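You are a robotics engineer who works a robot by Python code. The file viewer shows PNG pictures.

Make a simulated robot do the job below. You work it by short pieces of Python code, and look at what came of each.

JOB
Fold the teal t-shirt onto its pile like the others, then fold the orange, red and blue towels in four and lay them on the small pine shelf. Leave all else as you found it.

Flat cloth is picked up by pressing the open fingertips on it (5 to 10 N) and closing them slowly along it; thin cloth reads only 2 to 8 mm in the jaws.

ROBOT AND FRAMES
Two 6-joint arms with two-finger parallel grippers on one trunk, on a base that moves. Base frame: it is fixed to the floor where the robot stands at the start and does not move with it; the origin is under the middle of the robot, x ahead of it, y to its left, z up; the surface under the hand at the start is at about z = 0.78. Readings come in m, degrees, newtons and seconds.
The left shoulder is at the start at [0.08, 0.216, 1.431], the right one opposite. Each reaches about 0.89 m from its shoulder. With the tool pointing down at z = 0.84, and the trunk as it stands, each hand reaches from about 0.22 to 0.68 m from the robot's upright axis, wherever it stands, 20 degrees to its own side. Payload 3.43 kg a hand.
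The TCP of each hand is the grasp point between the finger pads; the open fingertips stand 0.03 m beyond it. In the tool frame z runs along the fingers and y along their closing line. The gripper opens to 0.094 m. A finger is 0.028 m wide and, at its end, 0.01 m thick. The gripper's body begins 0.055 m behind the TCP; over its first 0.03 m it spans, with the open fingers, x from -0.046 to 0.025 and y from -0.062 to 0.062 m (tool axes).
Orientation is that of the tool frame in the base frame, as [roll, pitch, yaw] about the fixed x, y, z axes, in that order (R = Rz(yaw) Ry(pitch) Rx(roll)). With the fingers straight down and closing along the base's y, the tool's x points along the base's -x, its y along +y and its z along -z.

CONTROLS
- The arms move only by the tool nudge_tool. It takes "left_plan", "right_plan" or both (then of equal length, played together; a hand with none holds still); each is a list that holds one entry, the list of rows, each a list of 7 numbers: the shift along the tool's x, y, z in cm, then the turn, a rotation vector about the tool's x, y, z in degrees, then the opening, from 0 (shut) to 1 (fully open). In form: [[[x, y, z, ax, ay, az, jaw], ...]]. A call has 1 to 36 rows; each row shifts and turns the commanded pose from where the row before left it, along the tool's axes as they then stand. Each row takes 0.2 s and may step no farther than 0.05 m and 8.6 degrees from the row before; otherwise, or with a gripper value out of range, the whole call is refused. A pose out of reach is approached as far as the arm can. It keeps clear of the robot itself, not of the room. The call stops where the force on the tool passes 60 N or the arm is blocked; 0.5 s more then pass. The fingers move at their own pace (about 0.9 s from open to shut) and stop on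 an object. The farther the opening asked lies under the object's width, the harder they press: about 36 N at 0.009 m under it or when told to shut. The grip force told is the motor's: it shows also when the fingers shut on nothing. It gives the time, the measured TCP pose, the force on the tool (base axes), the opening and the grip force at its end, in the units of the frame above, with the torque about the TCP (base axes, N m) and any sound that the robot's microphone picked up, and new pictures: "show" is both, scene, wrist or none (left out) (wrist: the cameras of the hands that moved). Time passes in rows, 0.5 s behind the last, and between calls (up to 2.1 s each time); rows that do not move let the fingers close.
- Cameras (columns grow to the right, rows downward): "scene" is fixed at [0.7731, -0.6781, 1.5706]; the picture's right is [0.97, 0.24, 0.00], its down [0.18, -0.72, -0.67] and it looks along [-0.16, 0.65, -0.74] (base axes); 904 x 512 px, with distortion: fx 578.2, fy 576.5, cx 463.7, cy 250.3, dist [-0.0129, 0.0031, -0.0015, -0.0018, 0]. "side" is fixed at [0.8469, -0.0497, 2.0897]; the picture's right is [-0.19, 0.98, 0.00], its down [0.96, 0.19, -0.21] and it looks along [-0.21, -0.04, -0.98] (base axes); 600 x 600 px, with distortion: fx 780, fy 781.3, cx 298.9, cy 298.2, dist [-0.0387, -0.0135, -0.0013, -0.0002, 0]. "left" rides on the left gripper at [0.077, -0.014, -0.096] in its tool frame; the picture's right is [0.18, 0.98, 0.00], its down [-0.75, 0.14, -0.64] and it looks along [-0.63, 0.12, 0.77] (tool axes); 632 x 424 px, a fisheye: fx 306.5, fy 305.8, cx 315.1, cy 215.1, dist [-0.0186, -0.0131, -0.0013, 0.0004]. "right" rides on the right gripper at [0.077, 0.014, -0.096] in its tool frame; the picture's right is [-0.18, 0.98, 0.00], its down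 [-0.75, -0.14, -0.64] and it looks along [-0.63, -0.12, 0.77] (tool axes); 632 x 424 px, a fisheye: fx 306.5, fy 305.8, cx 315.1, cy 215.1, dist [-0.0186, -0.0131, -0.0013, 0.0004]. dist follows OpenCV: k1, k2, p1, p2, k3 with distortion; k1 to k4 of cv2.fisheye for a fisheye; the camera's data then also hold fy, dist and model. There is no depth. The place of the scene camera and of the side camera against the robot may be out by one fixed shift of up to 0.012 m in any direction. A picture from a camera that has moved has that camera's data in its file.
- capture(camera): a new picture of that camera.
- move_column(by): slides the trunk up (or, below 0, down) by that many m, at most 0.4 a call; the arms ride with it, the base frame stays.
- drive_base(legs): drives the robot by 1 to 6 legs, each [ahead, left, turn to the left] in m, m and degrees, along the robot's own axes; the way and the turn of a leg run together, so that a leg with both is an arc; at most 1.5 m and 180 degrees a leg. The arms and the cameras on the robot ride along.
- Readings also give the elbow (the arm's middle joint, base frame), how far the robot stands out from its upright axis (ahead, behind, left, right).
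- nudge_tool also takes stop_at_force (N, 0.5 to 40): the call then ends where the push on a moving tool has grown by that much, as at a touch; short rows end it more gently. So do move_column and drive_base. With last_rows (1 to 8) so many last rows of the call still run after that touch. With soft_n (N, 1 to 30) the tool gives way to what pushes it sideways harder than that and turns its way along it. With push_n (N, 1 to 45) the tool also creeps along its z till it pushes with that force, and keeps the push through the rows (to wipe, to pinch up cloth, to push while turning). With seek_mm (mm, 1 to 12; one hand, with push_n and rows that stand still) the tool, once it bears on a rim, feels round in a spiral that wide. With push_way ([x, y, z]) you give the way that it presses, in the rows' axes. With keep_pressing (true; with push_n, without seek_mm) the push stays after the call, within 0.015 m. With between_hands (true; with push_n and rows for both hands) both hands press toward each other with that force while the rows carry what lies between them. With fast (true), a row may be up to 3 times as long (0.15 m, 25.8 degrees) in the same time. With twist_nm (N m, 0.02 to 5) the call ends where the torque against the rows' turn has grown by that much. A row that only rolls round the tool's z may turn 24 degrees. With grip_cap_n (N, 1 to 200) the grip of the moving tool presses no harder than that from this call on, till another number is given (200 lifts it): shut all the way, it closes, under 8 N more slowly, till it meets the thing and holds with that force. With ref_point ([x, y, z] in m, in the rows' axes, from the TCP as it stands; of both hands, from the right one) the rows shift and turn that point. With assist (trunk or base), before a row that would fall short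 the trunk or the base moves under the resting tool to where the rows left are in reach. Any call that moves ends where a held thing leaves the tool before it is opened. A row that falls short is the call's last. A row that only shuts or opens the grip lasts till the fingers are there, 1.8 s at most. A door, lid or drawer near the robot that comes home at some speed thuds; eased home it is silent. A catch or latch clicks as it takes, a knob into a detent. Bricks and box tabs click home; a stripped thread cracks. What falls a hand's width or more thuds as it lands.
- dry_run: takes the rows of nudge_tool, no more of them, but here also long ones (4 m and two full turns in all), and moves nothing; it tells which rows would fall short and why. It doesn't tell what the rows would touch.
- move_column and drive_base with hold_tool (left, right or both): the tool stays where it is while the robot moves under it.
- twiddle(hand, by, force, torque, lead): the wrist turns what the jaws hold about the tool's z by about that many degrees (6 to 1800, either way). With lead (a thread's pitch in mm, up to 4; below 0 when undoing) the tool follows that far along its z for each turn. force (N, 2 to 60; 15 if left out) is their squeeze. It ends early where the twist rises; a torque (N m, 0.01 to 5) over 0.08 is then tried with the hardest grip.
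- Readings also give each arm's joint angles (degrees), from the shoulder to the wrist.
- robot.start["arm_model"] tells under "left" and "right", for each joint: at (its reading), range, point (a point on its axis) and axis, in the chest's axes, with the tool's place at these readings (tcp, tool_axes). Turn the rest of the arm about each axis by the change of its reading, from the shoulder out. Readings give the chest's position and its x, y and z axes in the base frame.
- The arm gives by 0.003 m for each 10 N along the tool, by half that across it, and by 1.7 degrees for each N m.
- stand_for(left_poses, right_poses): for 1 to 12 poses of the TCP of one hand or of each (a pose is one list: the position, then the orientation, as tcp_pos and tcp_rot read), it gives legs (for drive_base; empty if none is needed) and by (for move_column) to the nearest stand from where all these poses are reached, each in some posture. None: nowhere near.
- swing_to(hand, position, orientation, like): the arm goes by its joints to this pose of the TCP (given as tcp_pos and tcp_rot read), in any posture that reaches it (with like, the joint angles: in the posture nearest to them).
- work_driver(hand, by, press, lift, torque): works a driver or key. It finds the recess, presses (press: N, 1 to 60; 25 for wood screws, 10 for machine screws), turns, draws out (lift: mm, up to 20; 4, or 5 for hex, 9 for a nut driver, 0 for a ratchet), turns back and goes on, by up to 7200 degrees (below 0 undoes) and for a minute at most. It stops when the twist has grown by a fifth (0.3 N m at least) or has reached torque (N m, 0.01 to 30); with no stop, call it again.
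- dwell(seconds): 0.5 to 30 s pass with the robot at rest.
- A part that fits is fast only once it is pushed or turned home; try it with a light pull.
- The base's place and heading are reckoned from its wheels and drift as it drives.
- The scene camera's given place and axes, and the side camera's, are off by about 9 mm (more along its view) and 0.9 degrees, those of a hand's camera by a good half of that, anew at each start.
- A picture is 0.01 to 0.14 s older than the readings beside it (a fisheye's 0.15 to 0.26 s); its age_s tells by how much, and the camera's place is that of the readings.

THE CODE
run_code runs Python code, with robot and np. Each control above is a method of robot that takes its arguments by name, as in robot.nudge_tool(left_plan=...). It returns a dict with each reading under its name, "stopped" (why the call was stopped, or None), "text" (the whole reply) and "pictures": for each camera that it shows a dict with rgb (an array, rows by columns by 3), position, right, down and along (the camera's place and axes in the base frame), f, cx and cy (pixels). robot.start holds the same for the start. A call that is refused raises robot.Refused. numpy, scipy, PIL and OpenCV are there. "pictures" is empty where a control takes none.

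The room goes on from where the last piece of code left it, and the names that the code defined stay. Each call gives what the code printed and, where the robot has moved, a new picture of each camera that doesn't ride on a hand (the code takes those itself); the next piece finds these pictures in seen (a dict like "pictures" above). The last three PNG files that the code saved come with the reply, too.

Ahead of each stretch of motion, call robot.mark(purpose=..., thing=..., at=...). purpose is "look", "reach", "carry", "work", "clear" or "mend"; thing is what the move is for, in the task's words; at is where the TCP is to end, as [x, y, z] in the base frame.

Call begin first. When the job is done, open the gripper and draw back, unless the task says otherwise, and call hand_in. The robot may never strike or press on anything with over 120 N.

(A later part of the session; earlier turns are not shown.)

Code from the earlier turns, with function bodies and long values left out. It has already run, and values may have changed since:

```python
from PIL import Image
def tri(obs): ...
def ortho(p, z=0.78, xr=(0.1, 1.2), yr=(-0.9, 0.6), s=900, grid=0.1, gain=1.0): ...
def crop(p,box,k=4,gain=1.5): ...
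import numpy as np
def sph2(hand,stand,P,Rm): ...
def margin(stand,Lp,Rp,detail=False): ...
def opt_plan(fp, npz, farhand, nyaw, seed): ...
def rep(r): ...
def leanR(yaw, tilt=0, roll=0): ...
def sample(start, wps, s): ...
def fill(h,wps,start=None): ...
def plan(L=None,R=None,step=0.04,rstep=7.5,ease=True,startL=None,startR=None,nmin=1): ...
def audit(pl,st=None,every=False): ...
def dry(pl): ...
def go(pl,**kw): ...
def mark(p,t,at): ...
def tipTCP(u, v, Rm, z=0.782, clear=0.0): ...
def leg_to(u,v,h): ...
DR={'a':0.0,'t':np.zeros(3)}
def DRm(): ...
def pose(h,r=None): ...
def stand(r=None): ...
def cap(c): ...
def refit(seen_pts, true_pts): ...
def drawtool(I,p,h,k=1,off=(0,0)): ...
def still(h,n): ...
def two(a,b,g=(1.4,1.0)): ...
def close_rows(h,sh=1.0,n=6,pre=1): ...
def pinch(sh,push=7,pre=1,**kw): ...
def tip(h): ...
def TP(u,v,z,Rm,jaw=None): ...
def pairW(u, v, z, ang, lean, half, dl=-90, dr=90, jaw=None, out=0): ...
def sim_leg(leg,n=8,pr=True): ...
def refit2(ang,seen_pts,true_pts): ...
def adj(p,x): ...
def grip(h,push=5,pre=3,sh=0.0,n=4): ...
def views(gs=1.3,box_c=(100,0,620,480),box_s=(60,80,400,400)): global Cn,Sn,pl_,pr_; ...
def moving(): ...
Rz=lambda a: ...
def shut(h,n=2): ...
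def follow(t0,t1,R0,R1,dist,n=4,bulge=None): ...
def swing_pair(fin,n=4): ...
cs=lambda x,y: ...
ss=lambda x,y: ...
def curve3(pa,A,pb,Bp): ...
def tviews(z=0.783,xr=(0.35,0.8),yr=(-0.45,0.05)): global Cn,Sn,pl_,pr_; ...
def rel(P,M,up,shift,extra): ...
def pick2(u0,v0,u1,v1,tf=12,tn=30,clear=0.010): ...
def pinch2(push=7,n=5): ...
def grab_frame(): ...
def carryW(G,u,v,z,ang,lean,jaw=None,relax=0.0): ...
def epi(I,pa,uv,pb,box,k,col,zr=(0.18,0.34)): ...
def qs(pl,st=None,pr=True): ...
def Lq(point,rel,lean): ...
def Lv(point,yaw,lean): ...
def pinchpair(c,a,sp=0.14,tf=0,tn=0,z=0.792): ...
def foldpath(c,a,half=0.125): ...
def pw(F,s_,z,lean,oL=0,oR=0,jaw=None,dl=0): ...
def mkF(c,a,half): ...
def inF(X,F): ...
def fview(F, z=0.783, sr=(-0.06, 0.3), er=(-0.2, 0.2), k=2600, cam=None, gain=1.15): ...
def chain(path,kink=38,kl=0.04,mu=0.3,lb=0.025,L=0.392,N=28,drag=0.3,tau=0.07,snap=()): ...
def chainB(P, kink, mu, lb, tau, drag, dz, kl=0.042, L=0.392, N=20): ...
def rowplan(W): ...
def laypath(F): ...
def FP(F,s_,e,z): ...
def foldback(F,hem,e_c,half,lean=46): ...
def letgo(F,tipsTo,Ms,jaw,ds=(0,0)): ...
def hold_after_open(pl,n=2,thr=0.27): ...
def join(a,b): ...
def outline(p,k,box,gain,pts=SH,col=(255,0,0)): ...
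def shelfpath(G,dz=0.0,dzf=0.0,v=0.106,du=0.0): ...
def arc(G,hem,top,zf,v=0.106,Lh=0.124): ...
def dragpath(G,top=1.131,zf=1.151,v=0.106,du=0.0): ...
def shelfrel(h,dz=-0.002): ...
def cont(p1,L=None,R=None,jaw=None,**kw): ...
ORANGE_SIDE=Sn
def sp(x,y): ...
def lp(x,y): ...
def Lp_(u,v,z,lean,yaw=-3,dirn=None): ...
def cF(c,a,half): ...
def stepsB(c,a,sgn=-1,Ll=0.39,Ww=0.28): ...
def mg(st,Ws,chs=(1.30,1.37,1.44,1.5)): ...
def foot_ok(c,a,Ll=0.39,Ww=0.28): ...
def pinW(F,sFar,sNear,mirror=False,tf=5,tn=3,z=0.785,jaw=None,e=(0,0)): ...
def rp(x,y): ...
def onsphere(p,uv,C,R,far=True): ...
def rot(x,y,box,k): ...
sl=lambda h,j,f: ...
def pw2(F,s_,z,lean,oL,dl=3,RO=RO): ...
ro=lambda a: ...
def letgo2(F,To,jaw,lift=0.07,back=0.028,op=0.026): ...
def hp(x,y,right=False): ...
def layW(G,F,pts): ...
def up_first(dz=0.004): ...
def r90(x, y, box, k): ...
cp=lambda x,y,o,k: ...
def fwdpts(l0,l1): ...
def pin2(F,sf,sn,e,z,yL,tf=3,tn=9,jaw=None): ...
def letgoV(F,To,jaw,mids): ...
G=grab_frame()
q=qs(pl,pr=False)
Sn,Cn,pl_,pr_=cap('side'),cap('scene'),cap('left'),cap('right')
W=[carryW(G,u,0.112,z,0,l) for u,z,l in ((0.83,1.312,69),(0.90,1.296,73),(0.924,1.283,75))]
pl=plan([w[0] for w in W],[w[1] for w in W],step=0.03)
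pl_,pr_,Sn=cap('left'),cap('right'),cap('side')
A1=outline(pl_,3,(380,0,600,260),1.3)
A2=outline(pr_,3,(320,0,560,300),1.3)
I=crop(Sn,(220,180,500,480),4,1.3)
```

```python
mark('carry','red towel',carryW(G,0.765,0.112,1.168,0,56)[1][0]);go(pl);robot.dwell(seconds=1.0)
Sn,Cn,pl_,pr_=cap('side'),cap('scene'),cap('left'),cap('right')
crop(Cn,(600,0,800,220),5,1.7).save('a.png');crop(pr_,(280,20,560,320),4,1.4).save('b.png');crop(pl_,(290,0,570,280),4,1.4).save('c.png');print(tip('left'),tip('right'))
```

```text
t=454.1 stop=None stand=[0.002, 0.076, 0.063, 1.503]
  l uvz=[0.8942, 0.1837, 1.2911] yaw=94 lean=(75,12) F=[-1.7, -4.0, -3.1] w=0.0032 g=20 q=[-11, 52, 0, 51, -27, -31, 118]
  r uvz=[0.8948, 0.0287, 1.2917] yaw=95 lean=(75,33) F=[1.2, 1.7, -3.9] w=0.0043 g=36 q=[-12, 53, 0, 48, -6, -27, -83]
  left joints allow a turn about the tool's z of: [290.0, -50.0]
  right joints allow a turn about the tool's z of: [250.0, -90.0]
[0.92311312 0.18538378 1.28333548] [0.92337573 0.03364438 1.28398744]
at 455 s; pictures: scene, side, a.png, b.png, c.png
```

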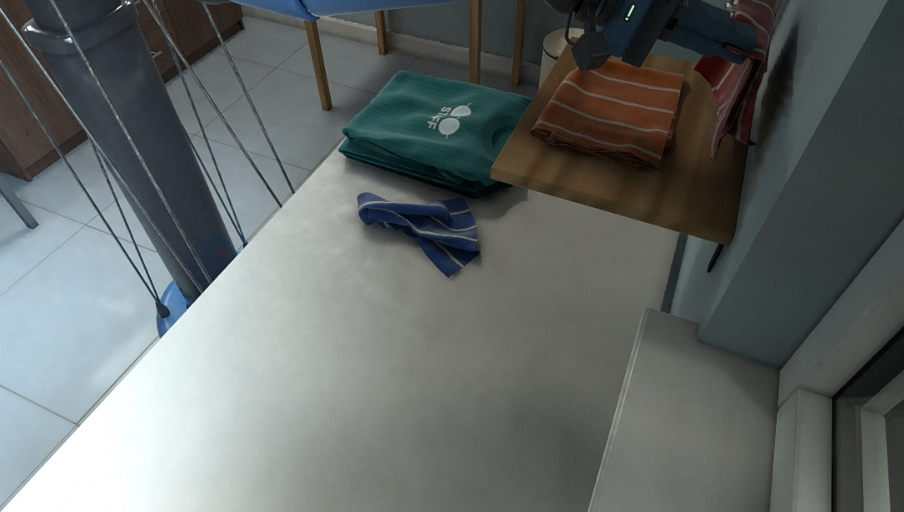

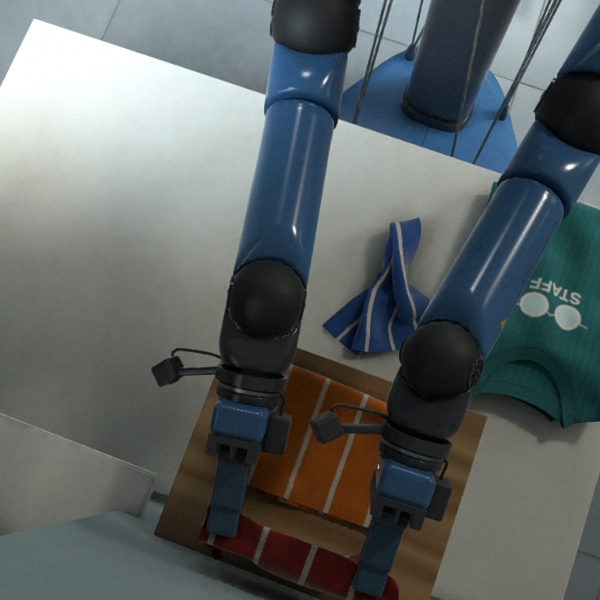

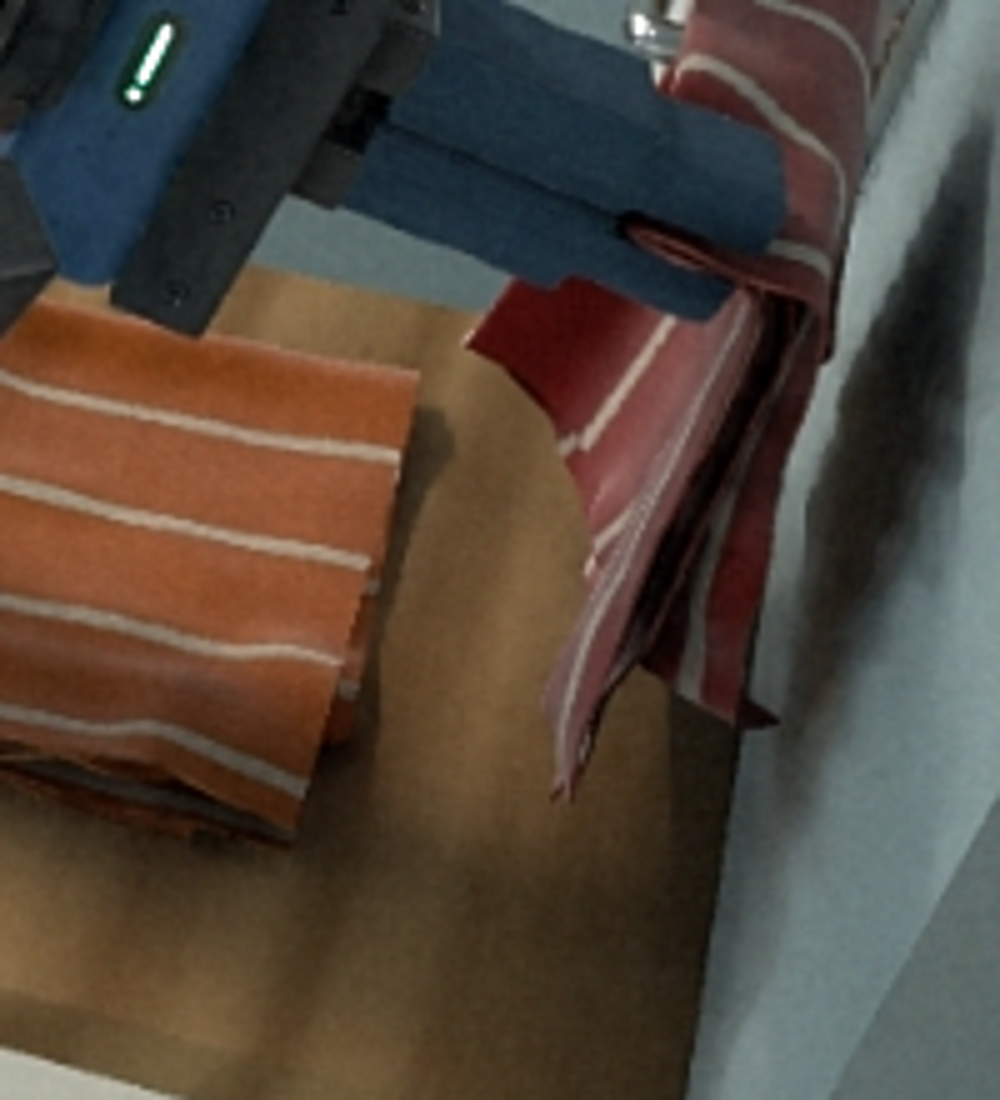

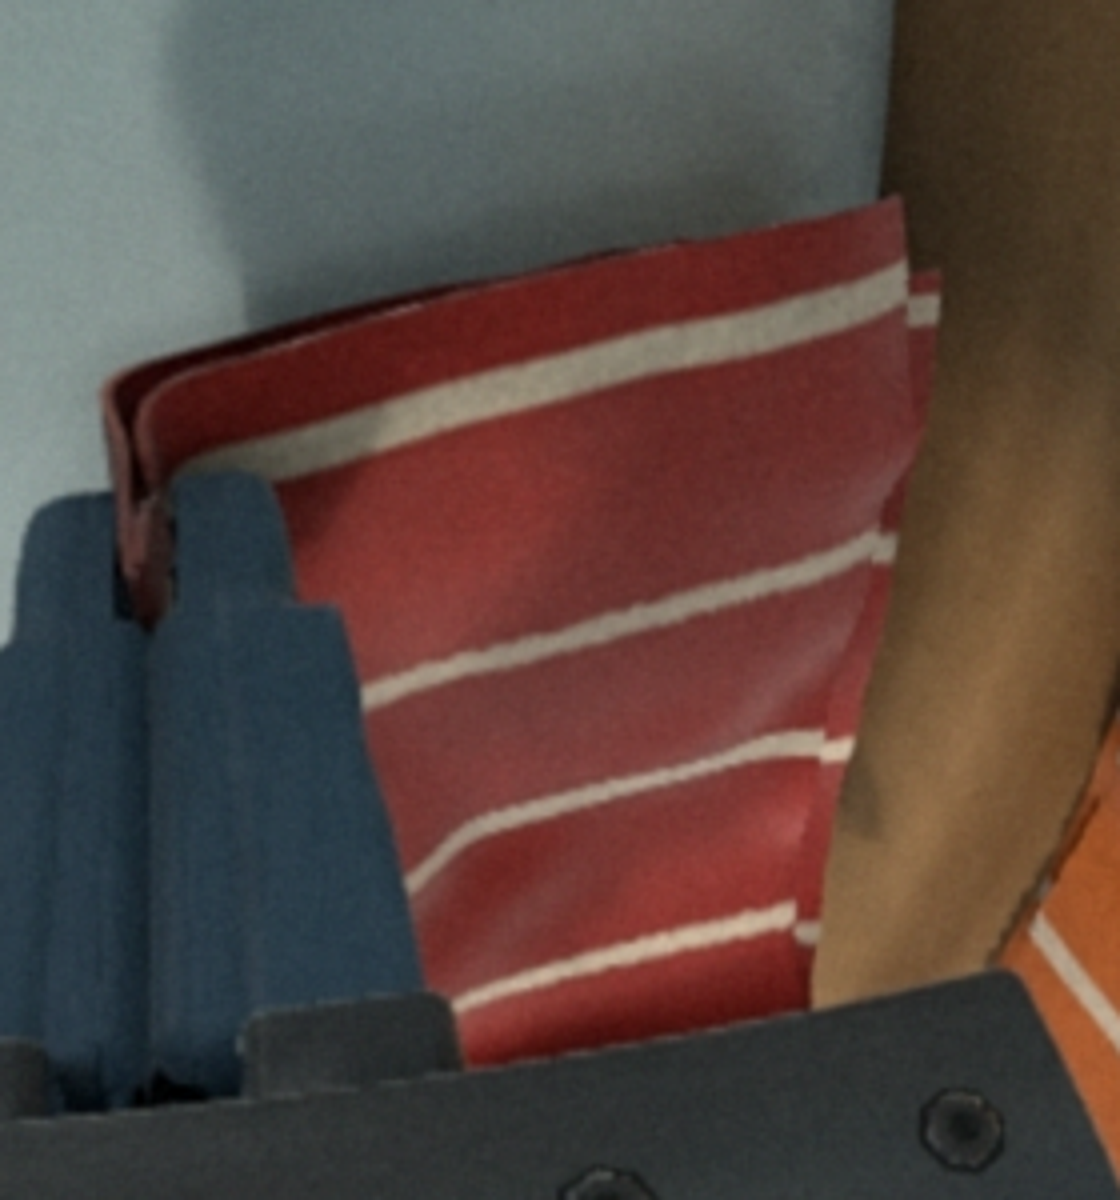

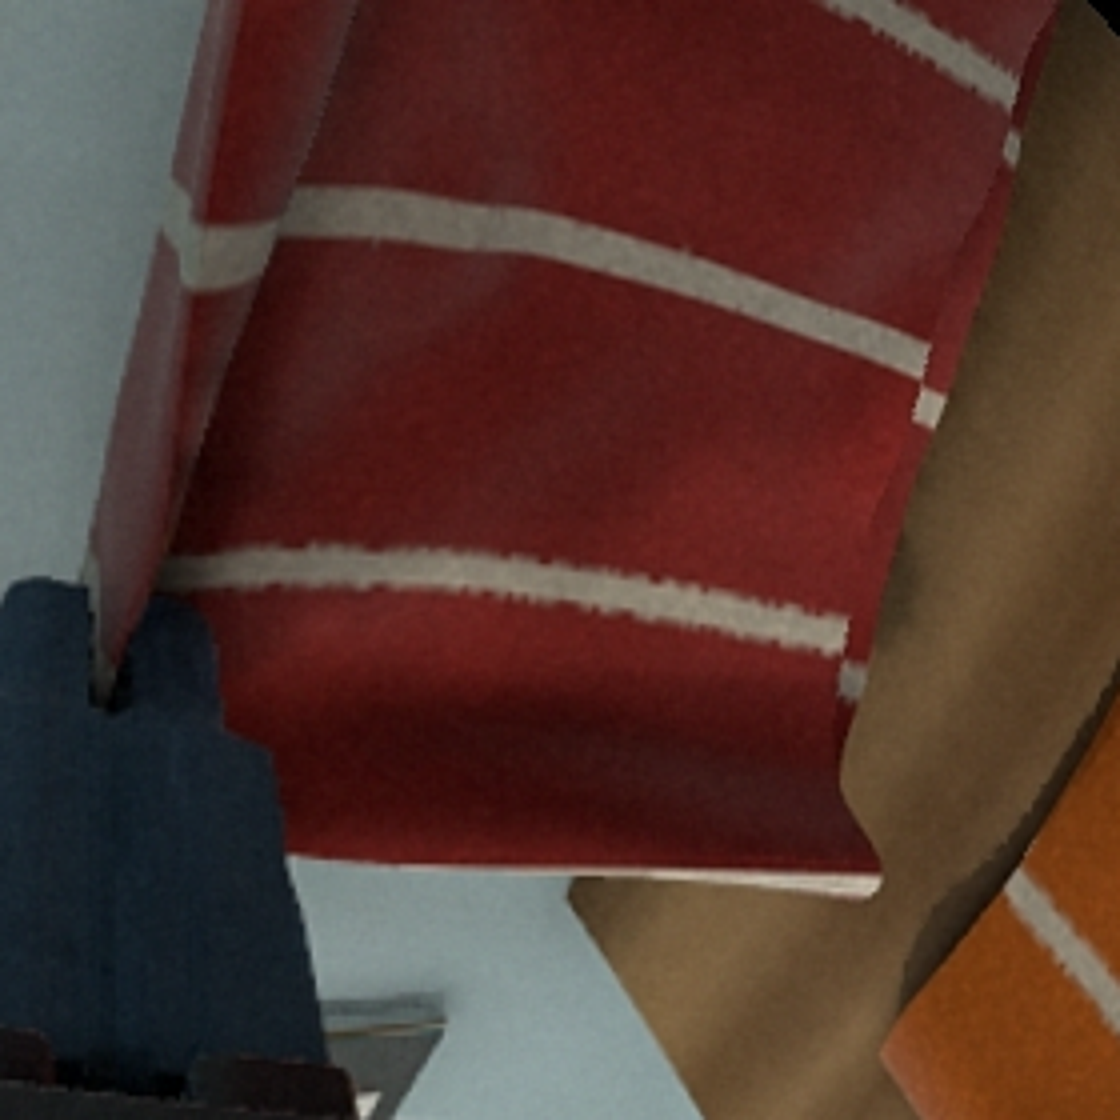

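```python
print('flare',tri([(Cn,cp(466,345,(600,0),5)),(pl_,cp(881,885,(290,0),4))]))
print('stripe4',tri([(Cn,cp(562,452,(600,0),5)),(pl_,cp(866,680,(290,0),4))]))
print('R corner',tri([(Cn,cp(555,800,(600,0),5)),(pr_,cp(940,272,(280,20),4))]))
print('orange far left',tri([(Cn,cp(418,372,(600,0),5)),(pl_,cp(880,1052,(290,0),4))]),tri([(Cn,cp(418,372,(600,0),5)),(ORANGE_SIDE,(402.5,537))]))
print('orange near left',tri([(cap('scene'),(589,51)),(ORANGE_SIDE,(433,428))]),'near right',tri([(Cn,(532.5,130)),(ORANGE_SIDE,(285,360.5))]),'far right',tri([(Cn,(659.5,166)),(ORANGE_SIDE,(237.5,481))]))
```

```text
flare (array([0.8855569 , 0.18727119, 1.16904036]), [0.00016605062622776712, 0.0001707034865529928])
stripe4 (array([0.91616999, 0.17097656, 1.15538141]), [0.0006099173633177666, 0.0006110459773301191])
R corner (array([0.92702073, 0.01596448, 1.15700336]), [0.006385583024070682, 0.006384665049314729])
orange far left (array([0.8770438 , 0.22345767, 1.13956562]), [0.0010447809112655746, 0.0010454648042395182]) (array([0.87627611, 0.22164757, 1.13984783]), [0.00015737604865125244, 0.00015879745037009697])
orange near left (array([0.74495385, 0.21506248, 1.14763338]), [0.0004736046075583854, 0.00047697880092070934]) near right (array([0.72802857, 0.02014652, 1.13988883]), [0.000457726945168644, 0.0004621262683979935]) far right (array([0.88209812, 0.01649804, 1.13765987]), [0.00023099754363929592, 0.0002329957537089912])
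at 455 s; pictures: none, as the robot has not moved
```

```python
P_=((0.924,0.131,1.268,75),(0.921,0.135,1.251,75),(0.900,0.126,1.246,74),(0.866,0.115,1.238,72),(0.832,0.112,1.217,68),(0.799,0.112,1.19,62),(0.775,0.112,1.170,57),(0.764,0.112,1.165,56))
W=[carryW(G,u,v,z,0,l) for u,v,z,l in P_]
pl=plan([w[0] for w in W],[w[1] for w in W],step=0.016);d=dry(pl);audit(pl);assert 'every row' in d['text']
go(pl)
Sn,Cn,pl_,pr_=cap('side'),cap('scene'),cap('left'),cap('right')
crop(Cn,(470,0,780,260),5,1.6).save('a.png');ortho(Sn,z=1.146,xr=(0.68,1.0),yr=(-0.08,0.30),s=3000,grid=0.02,gain=1.5).save('b.png');two(pl_,pr_,(1.3,1.3)).save('c.png');print(tip('left'),tip('right'))
```

```text
DRY every row is in reach
rows 16 tightest [((0.012, 0), 'two'), ((0.018, 3), 'rightreach'), ((0.033, 3), 'leftreach'), ((0.038, 14), 'leftshelf'), ((0.038, 14), 'rightshelf')]
t=458.9 stop=None stand=[0.002, 0.076, 0.063, 1.503]
  l uvz=[0.7397, 0.1874, 1.1808] yaw=92 lean=(56,6) F=[0.7, -1.5, -1.1] w=0.0031 g=20 q=[-13, 27, 0, 88, -16, -60, 107]
  r uvz=[0.7401, 0.0321, 1.1808] yaw=92 lean=(56,16) F=[1.4, 1.6, -2.0] w=0.0043 g=36 q=[-16, 28, 0, 86, -5, -57, -79]
  left joints allow a turn about the tool's z of: [280.0, -60.0]
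  right joints allow a turn about the tool's z of: [250.0, -90.0]
[0.76467575 0.18898072 1.1642435 ] [0.76464913 0.03673354 1.16424074]
at 459 s; pictures: scene, side, a.png, b.png, c.png
```

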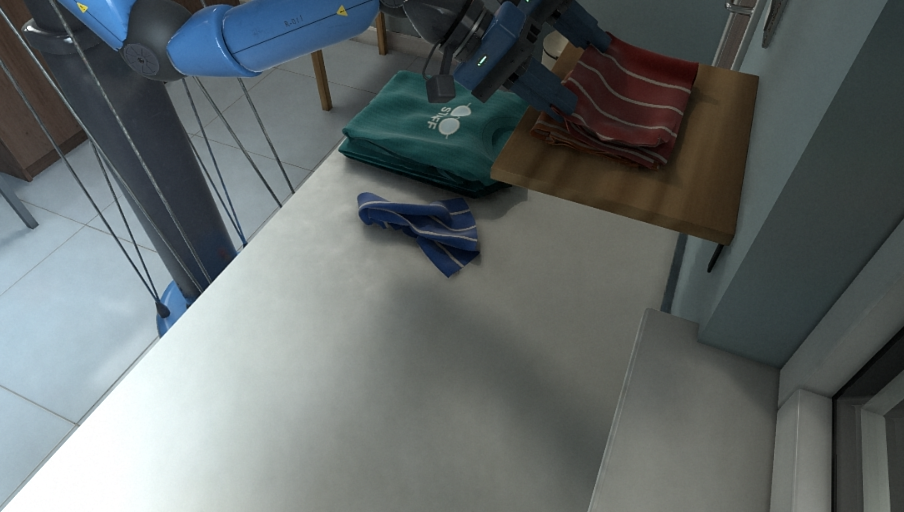

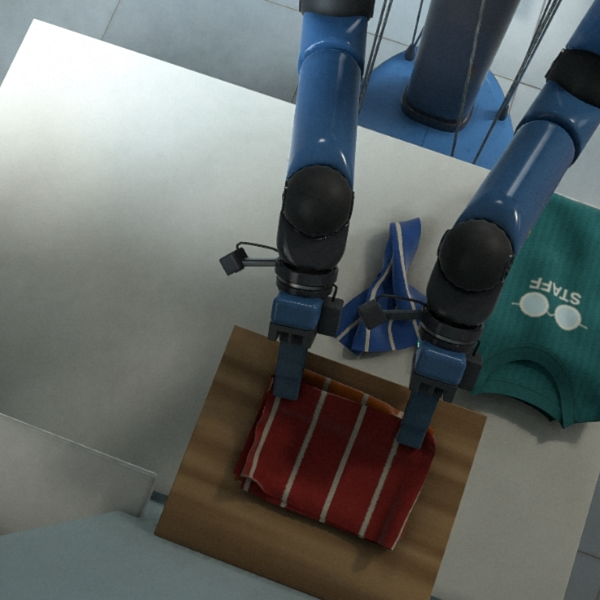

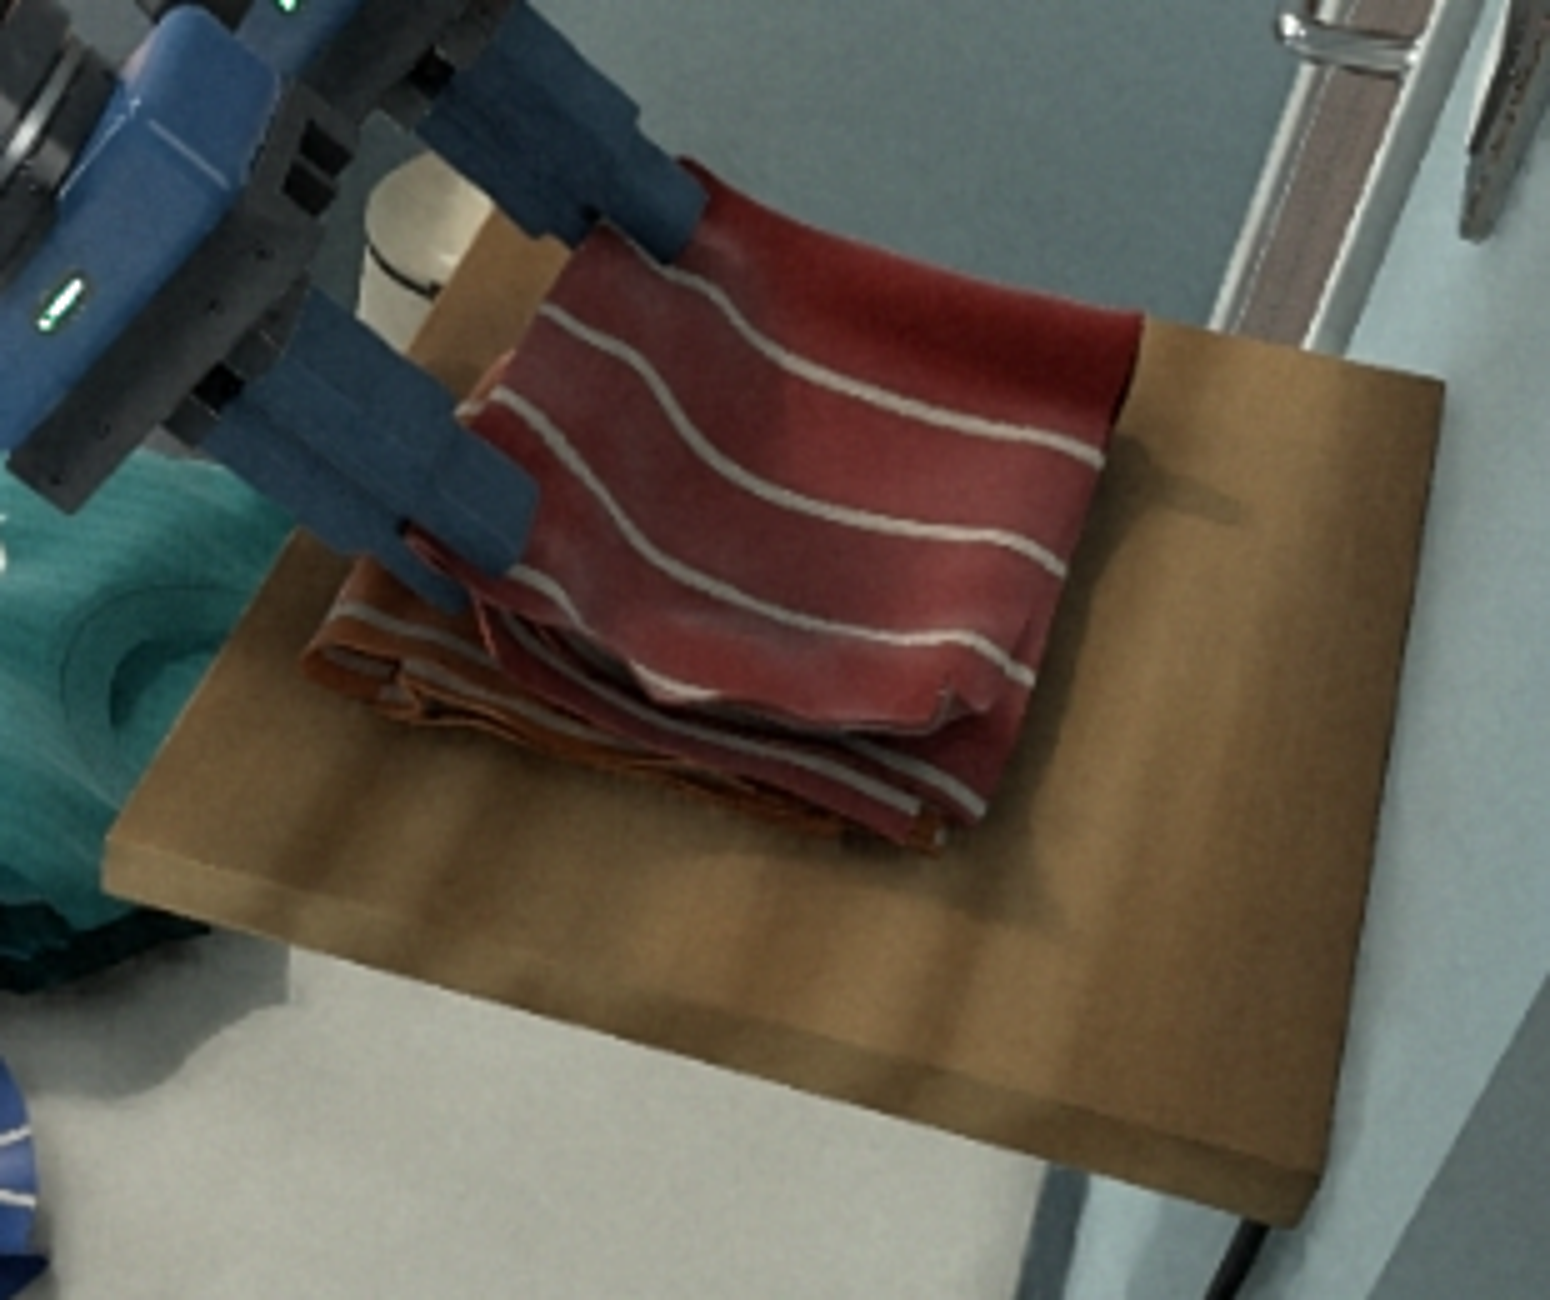

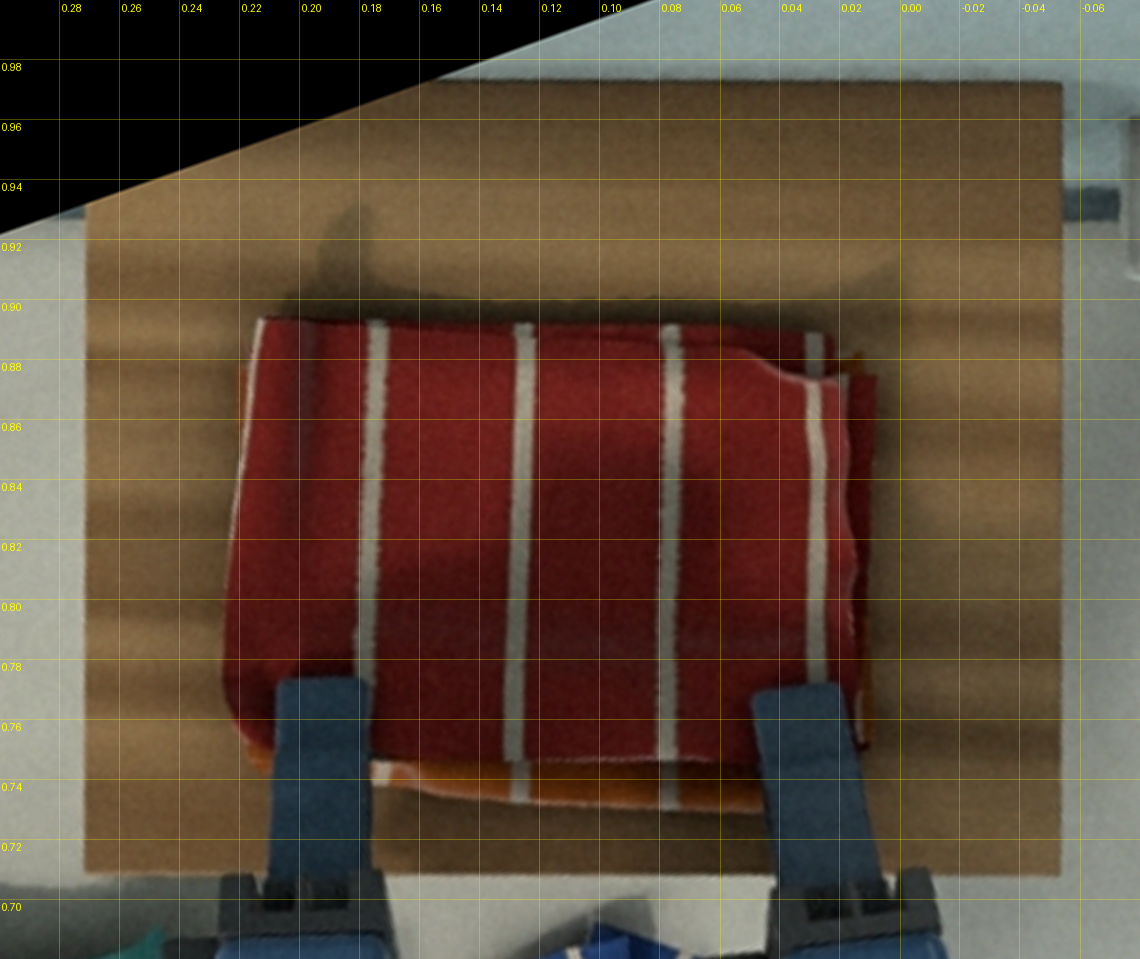

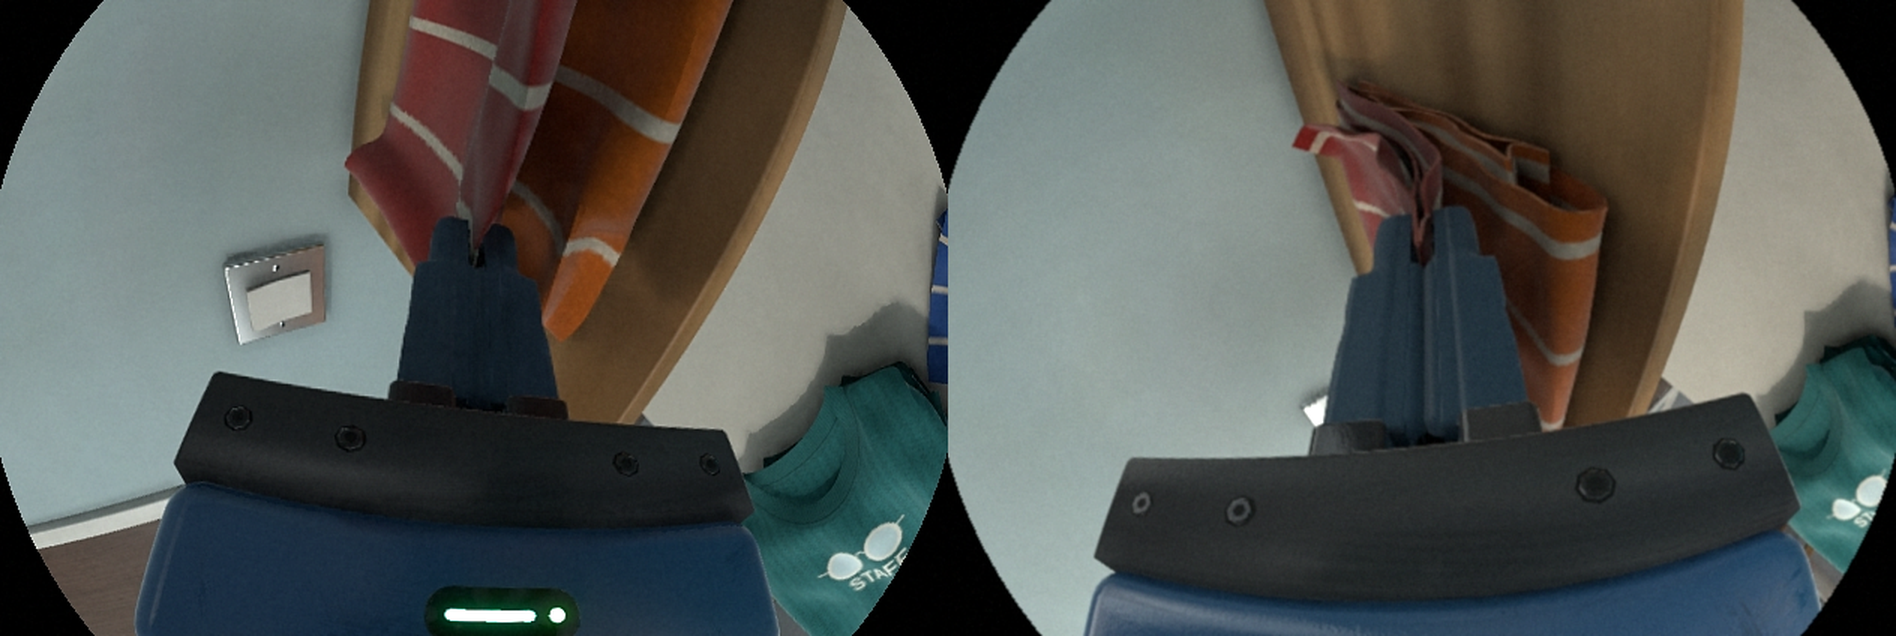

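```python
def shelfrel(h,du=0.0,dz=0.0):
    P,M=pose(h);up=M[:,1]*np.sign(M[2,1]);a=P+[du,0,dz];b=a+0.009*up;c=b+[-0.028,0,0.016];d=c+[-0.025,0,0.02]
    return [(a,M,0.0),(b,M,0.026),(c,M,0.026),(d,M,0.03)]
Lw,Rw=shelfrel('left',-0.007,0.0),shelfrel('right',-0.007,-0.002)
p1=rowplan([[Lw[0],Rw[0]],[Lw[1],Rw[1]],[Lw[1],Rw[1]]]);pl=cont(p1,Lw[2:],Rw[2:],step=0.025)
d=dry(pl);assert 'every row' in d['text']
mark('clear','red towel',Rw[-1][0]);go(pl,grip_cap_n=200)
Sn,Cn,pl_,pr_=cap('side'),cap('scene'),cap('left'),cap('right')
crop(Cn,(470,0,780,260),5,1.6).save('a.png');ortho(Sn,z=1.146,xr=(0.68,1.0),yr=(-0.08,0.30),s=3000,grid=0.02,gain=1.7).save('b.png');two(pl_,pr_,(1.4,1.4)).save('c.png');print(tip('left'),tip('right'))
```

```text
DRY every row is in reach
t=460.7 stop=None stand=[0.003, 0.076, 0.063, 1.503]
  l uvz=[0.6848, 0.1878, 1.2237] yaw=92 lean=(56,5) F=[-0.3, -1.4, -1.8] w=0.0301 g=0 q=[-15, 22, 0, 104, -16, -72, 105]
  r uvz=[0.6847, 0.032, 1.2223] yaw=92 lean=(56,16) F=[1.3, 1.3, -2.7] w=0.0293 g=0 q=[-18, 23, 0, 102, -6, -69, -79]
  left joints allow a turn about the tool's z of: [270.0, -60.0]
  right joints allow a turn about the tool's z of: [250.0, -90.0]
[0.70977186 0.18931287 1.20714313] [0.70927879 0.03666538 1.20569727]
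at 461 s; pictures: scene, side, a.png, b.png, c.png
```

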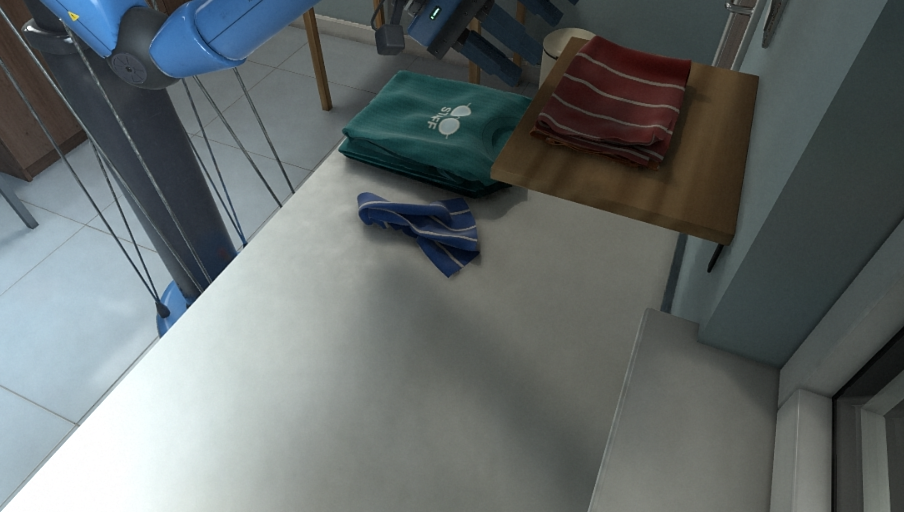

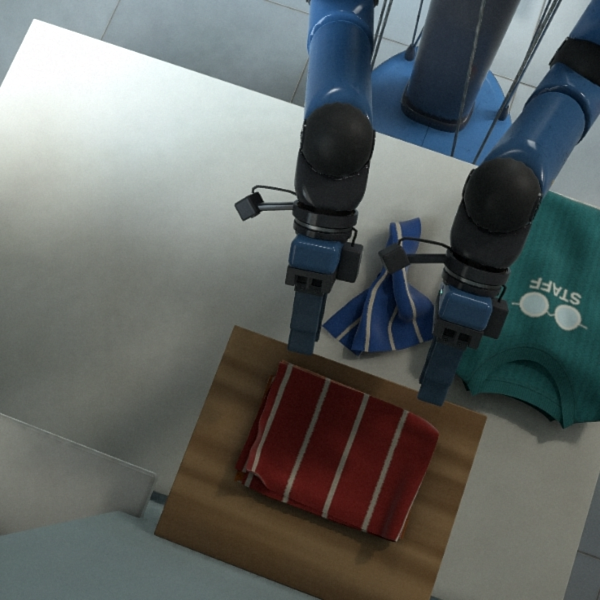

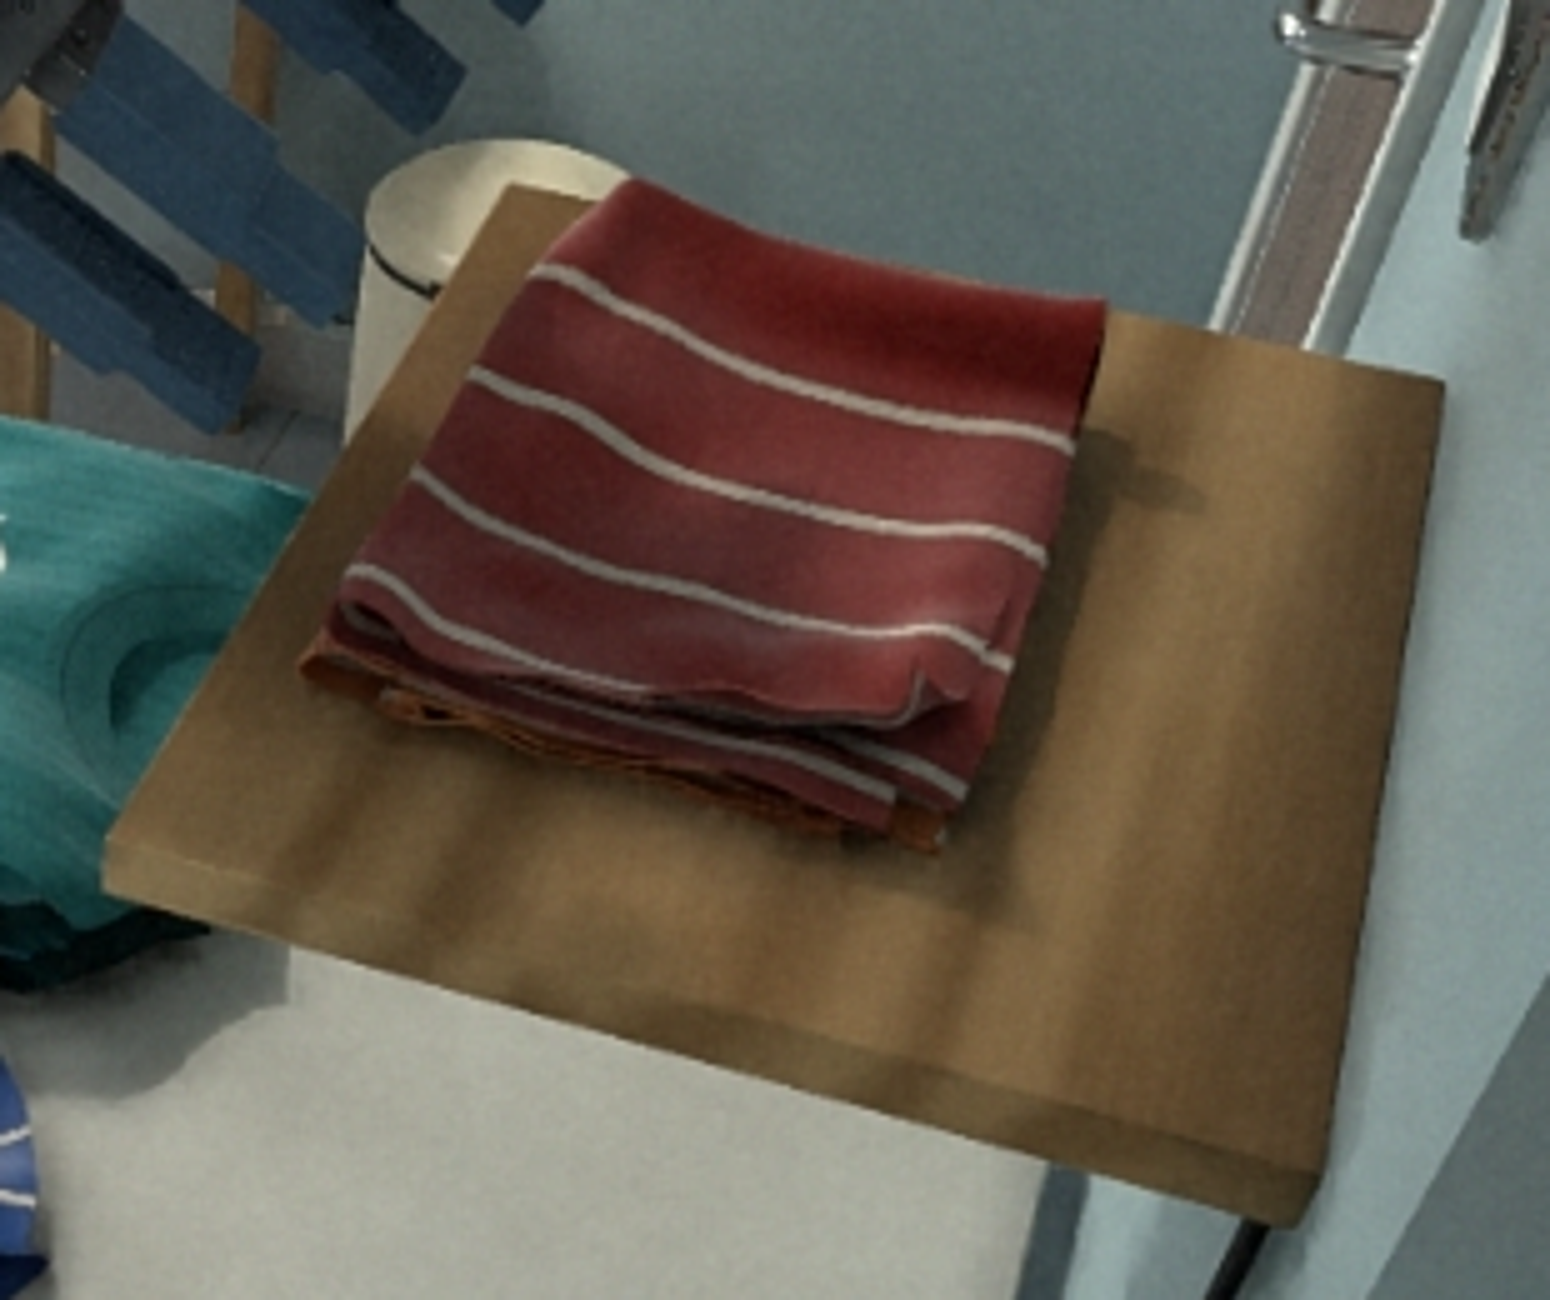

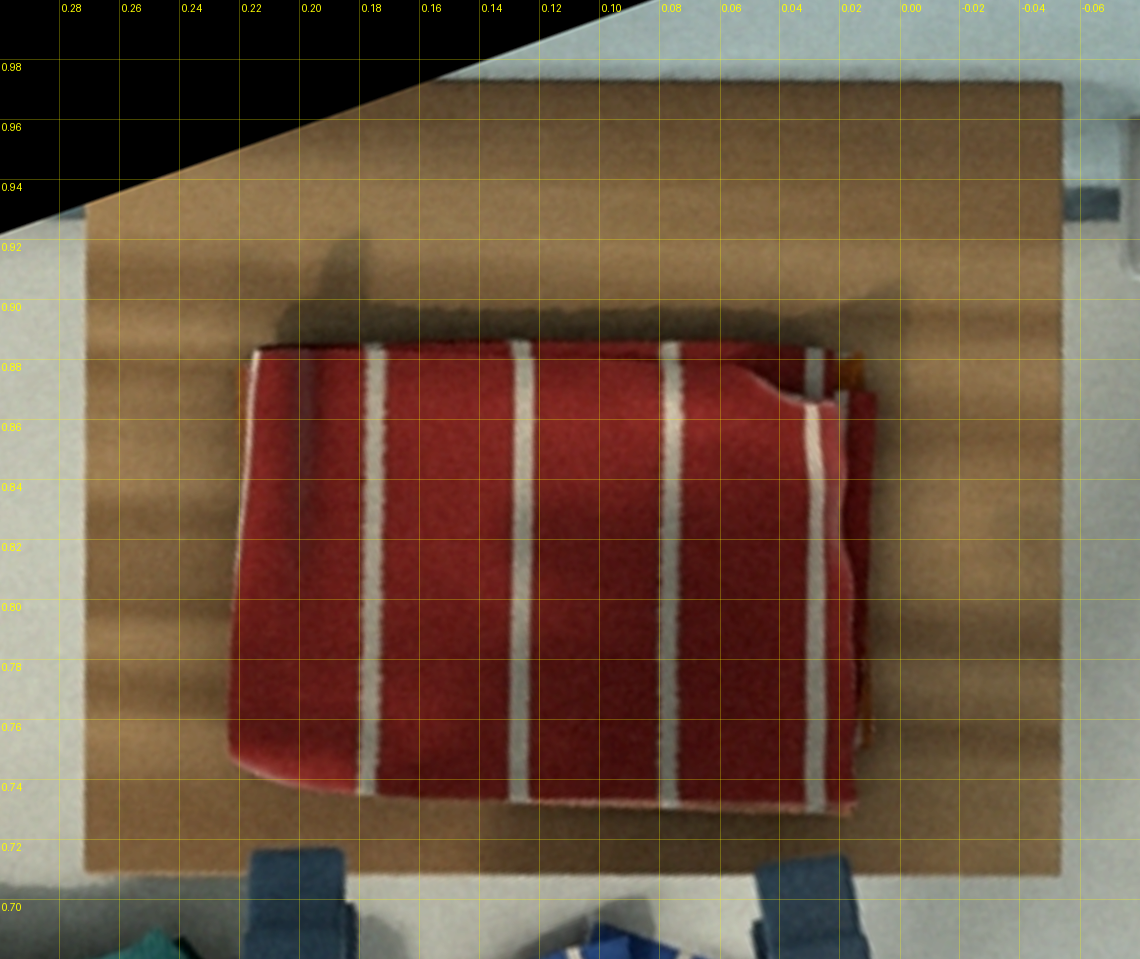

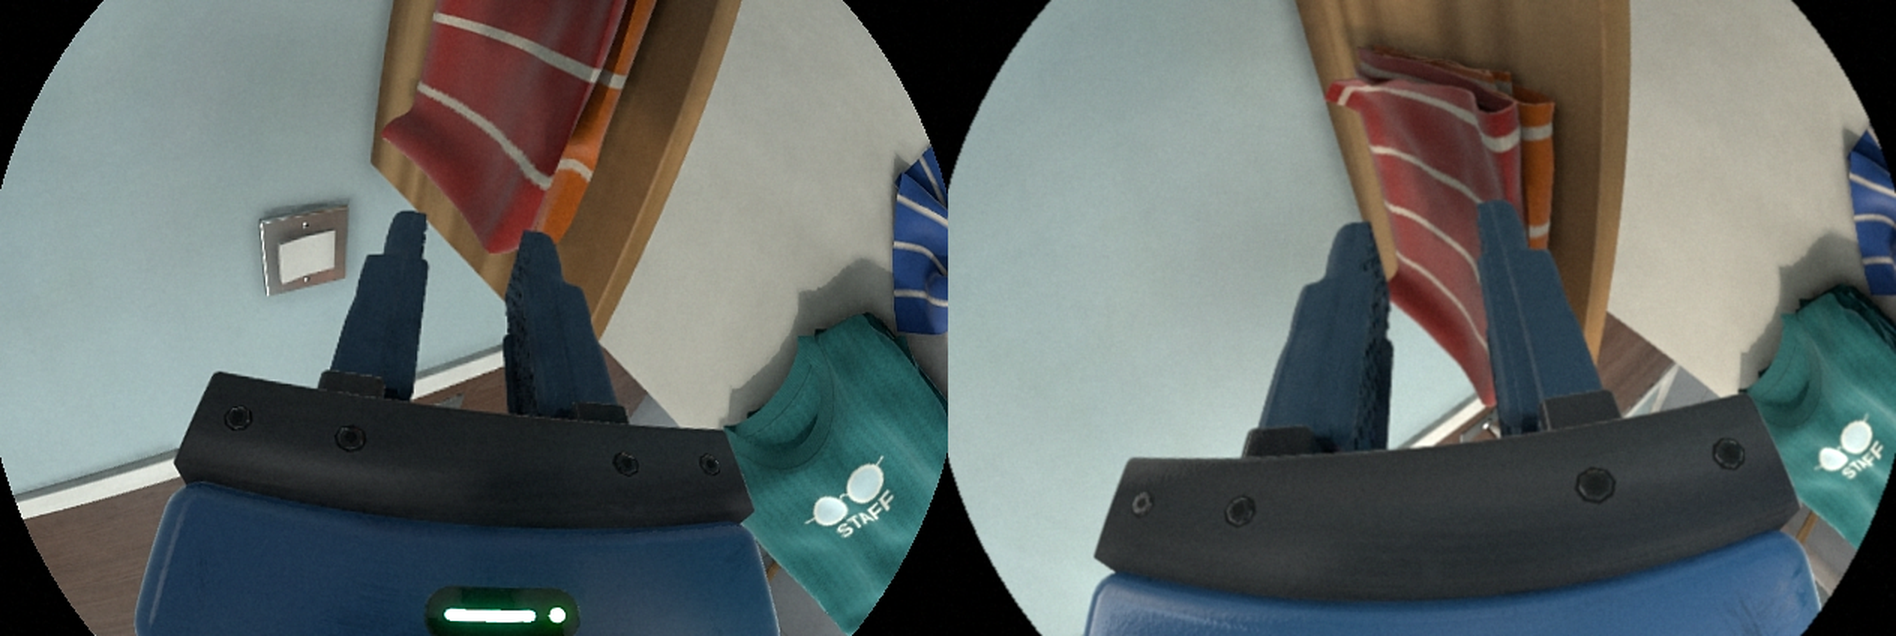

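```python
import inspect
sc=cap('scene'); sd=cap('side')
from PIL import Image
Image.fromarray(sc['rgb']).resize((1808,1024),Image.LANCZOS).save('a.png')
Image.fromarray(sd['rgb']).resize((1200,1200),Image.LANCZOS).save('b.png')
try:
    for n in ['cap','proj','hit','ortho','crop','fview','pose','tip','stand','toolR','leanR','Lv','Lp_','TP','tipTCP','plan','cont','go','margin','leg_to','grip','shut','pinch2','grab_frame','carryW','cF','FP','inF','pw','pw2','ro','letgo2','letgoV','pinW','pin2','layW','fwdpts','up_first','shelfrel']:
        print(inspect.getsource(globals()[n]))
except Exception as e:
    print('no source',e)
```

```text
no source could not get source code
at 461 s; pictures: a.png, b.png
```

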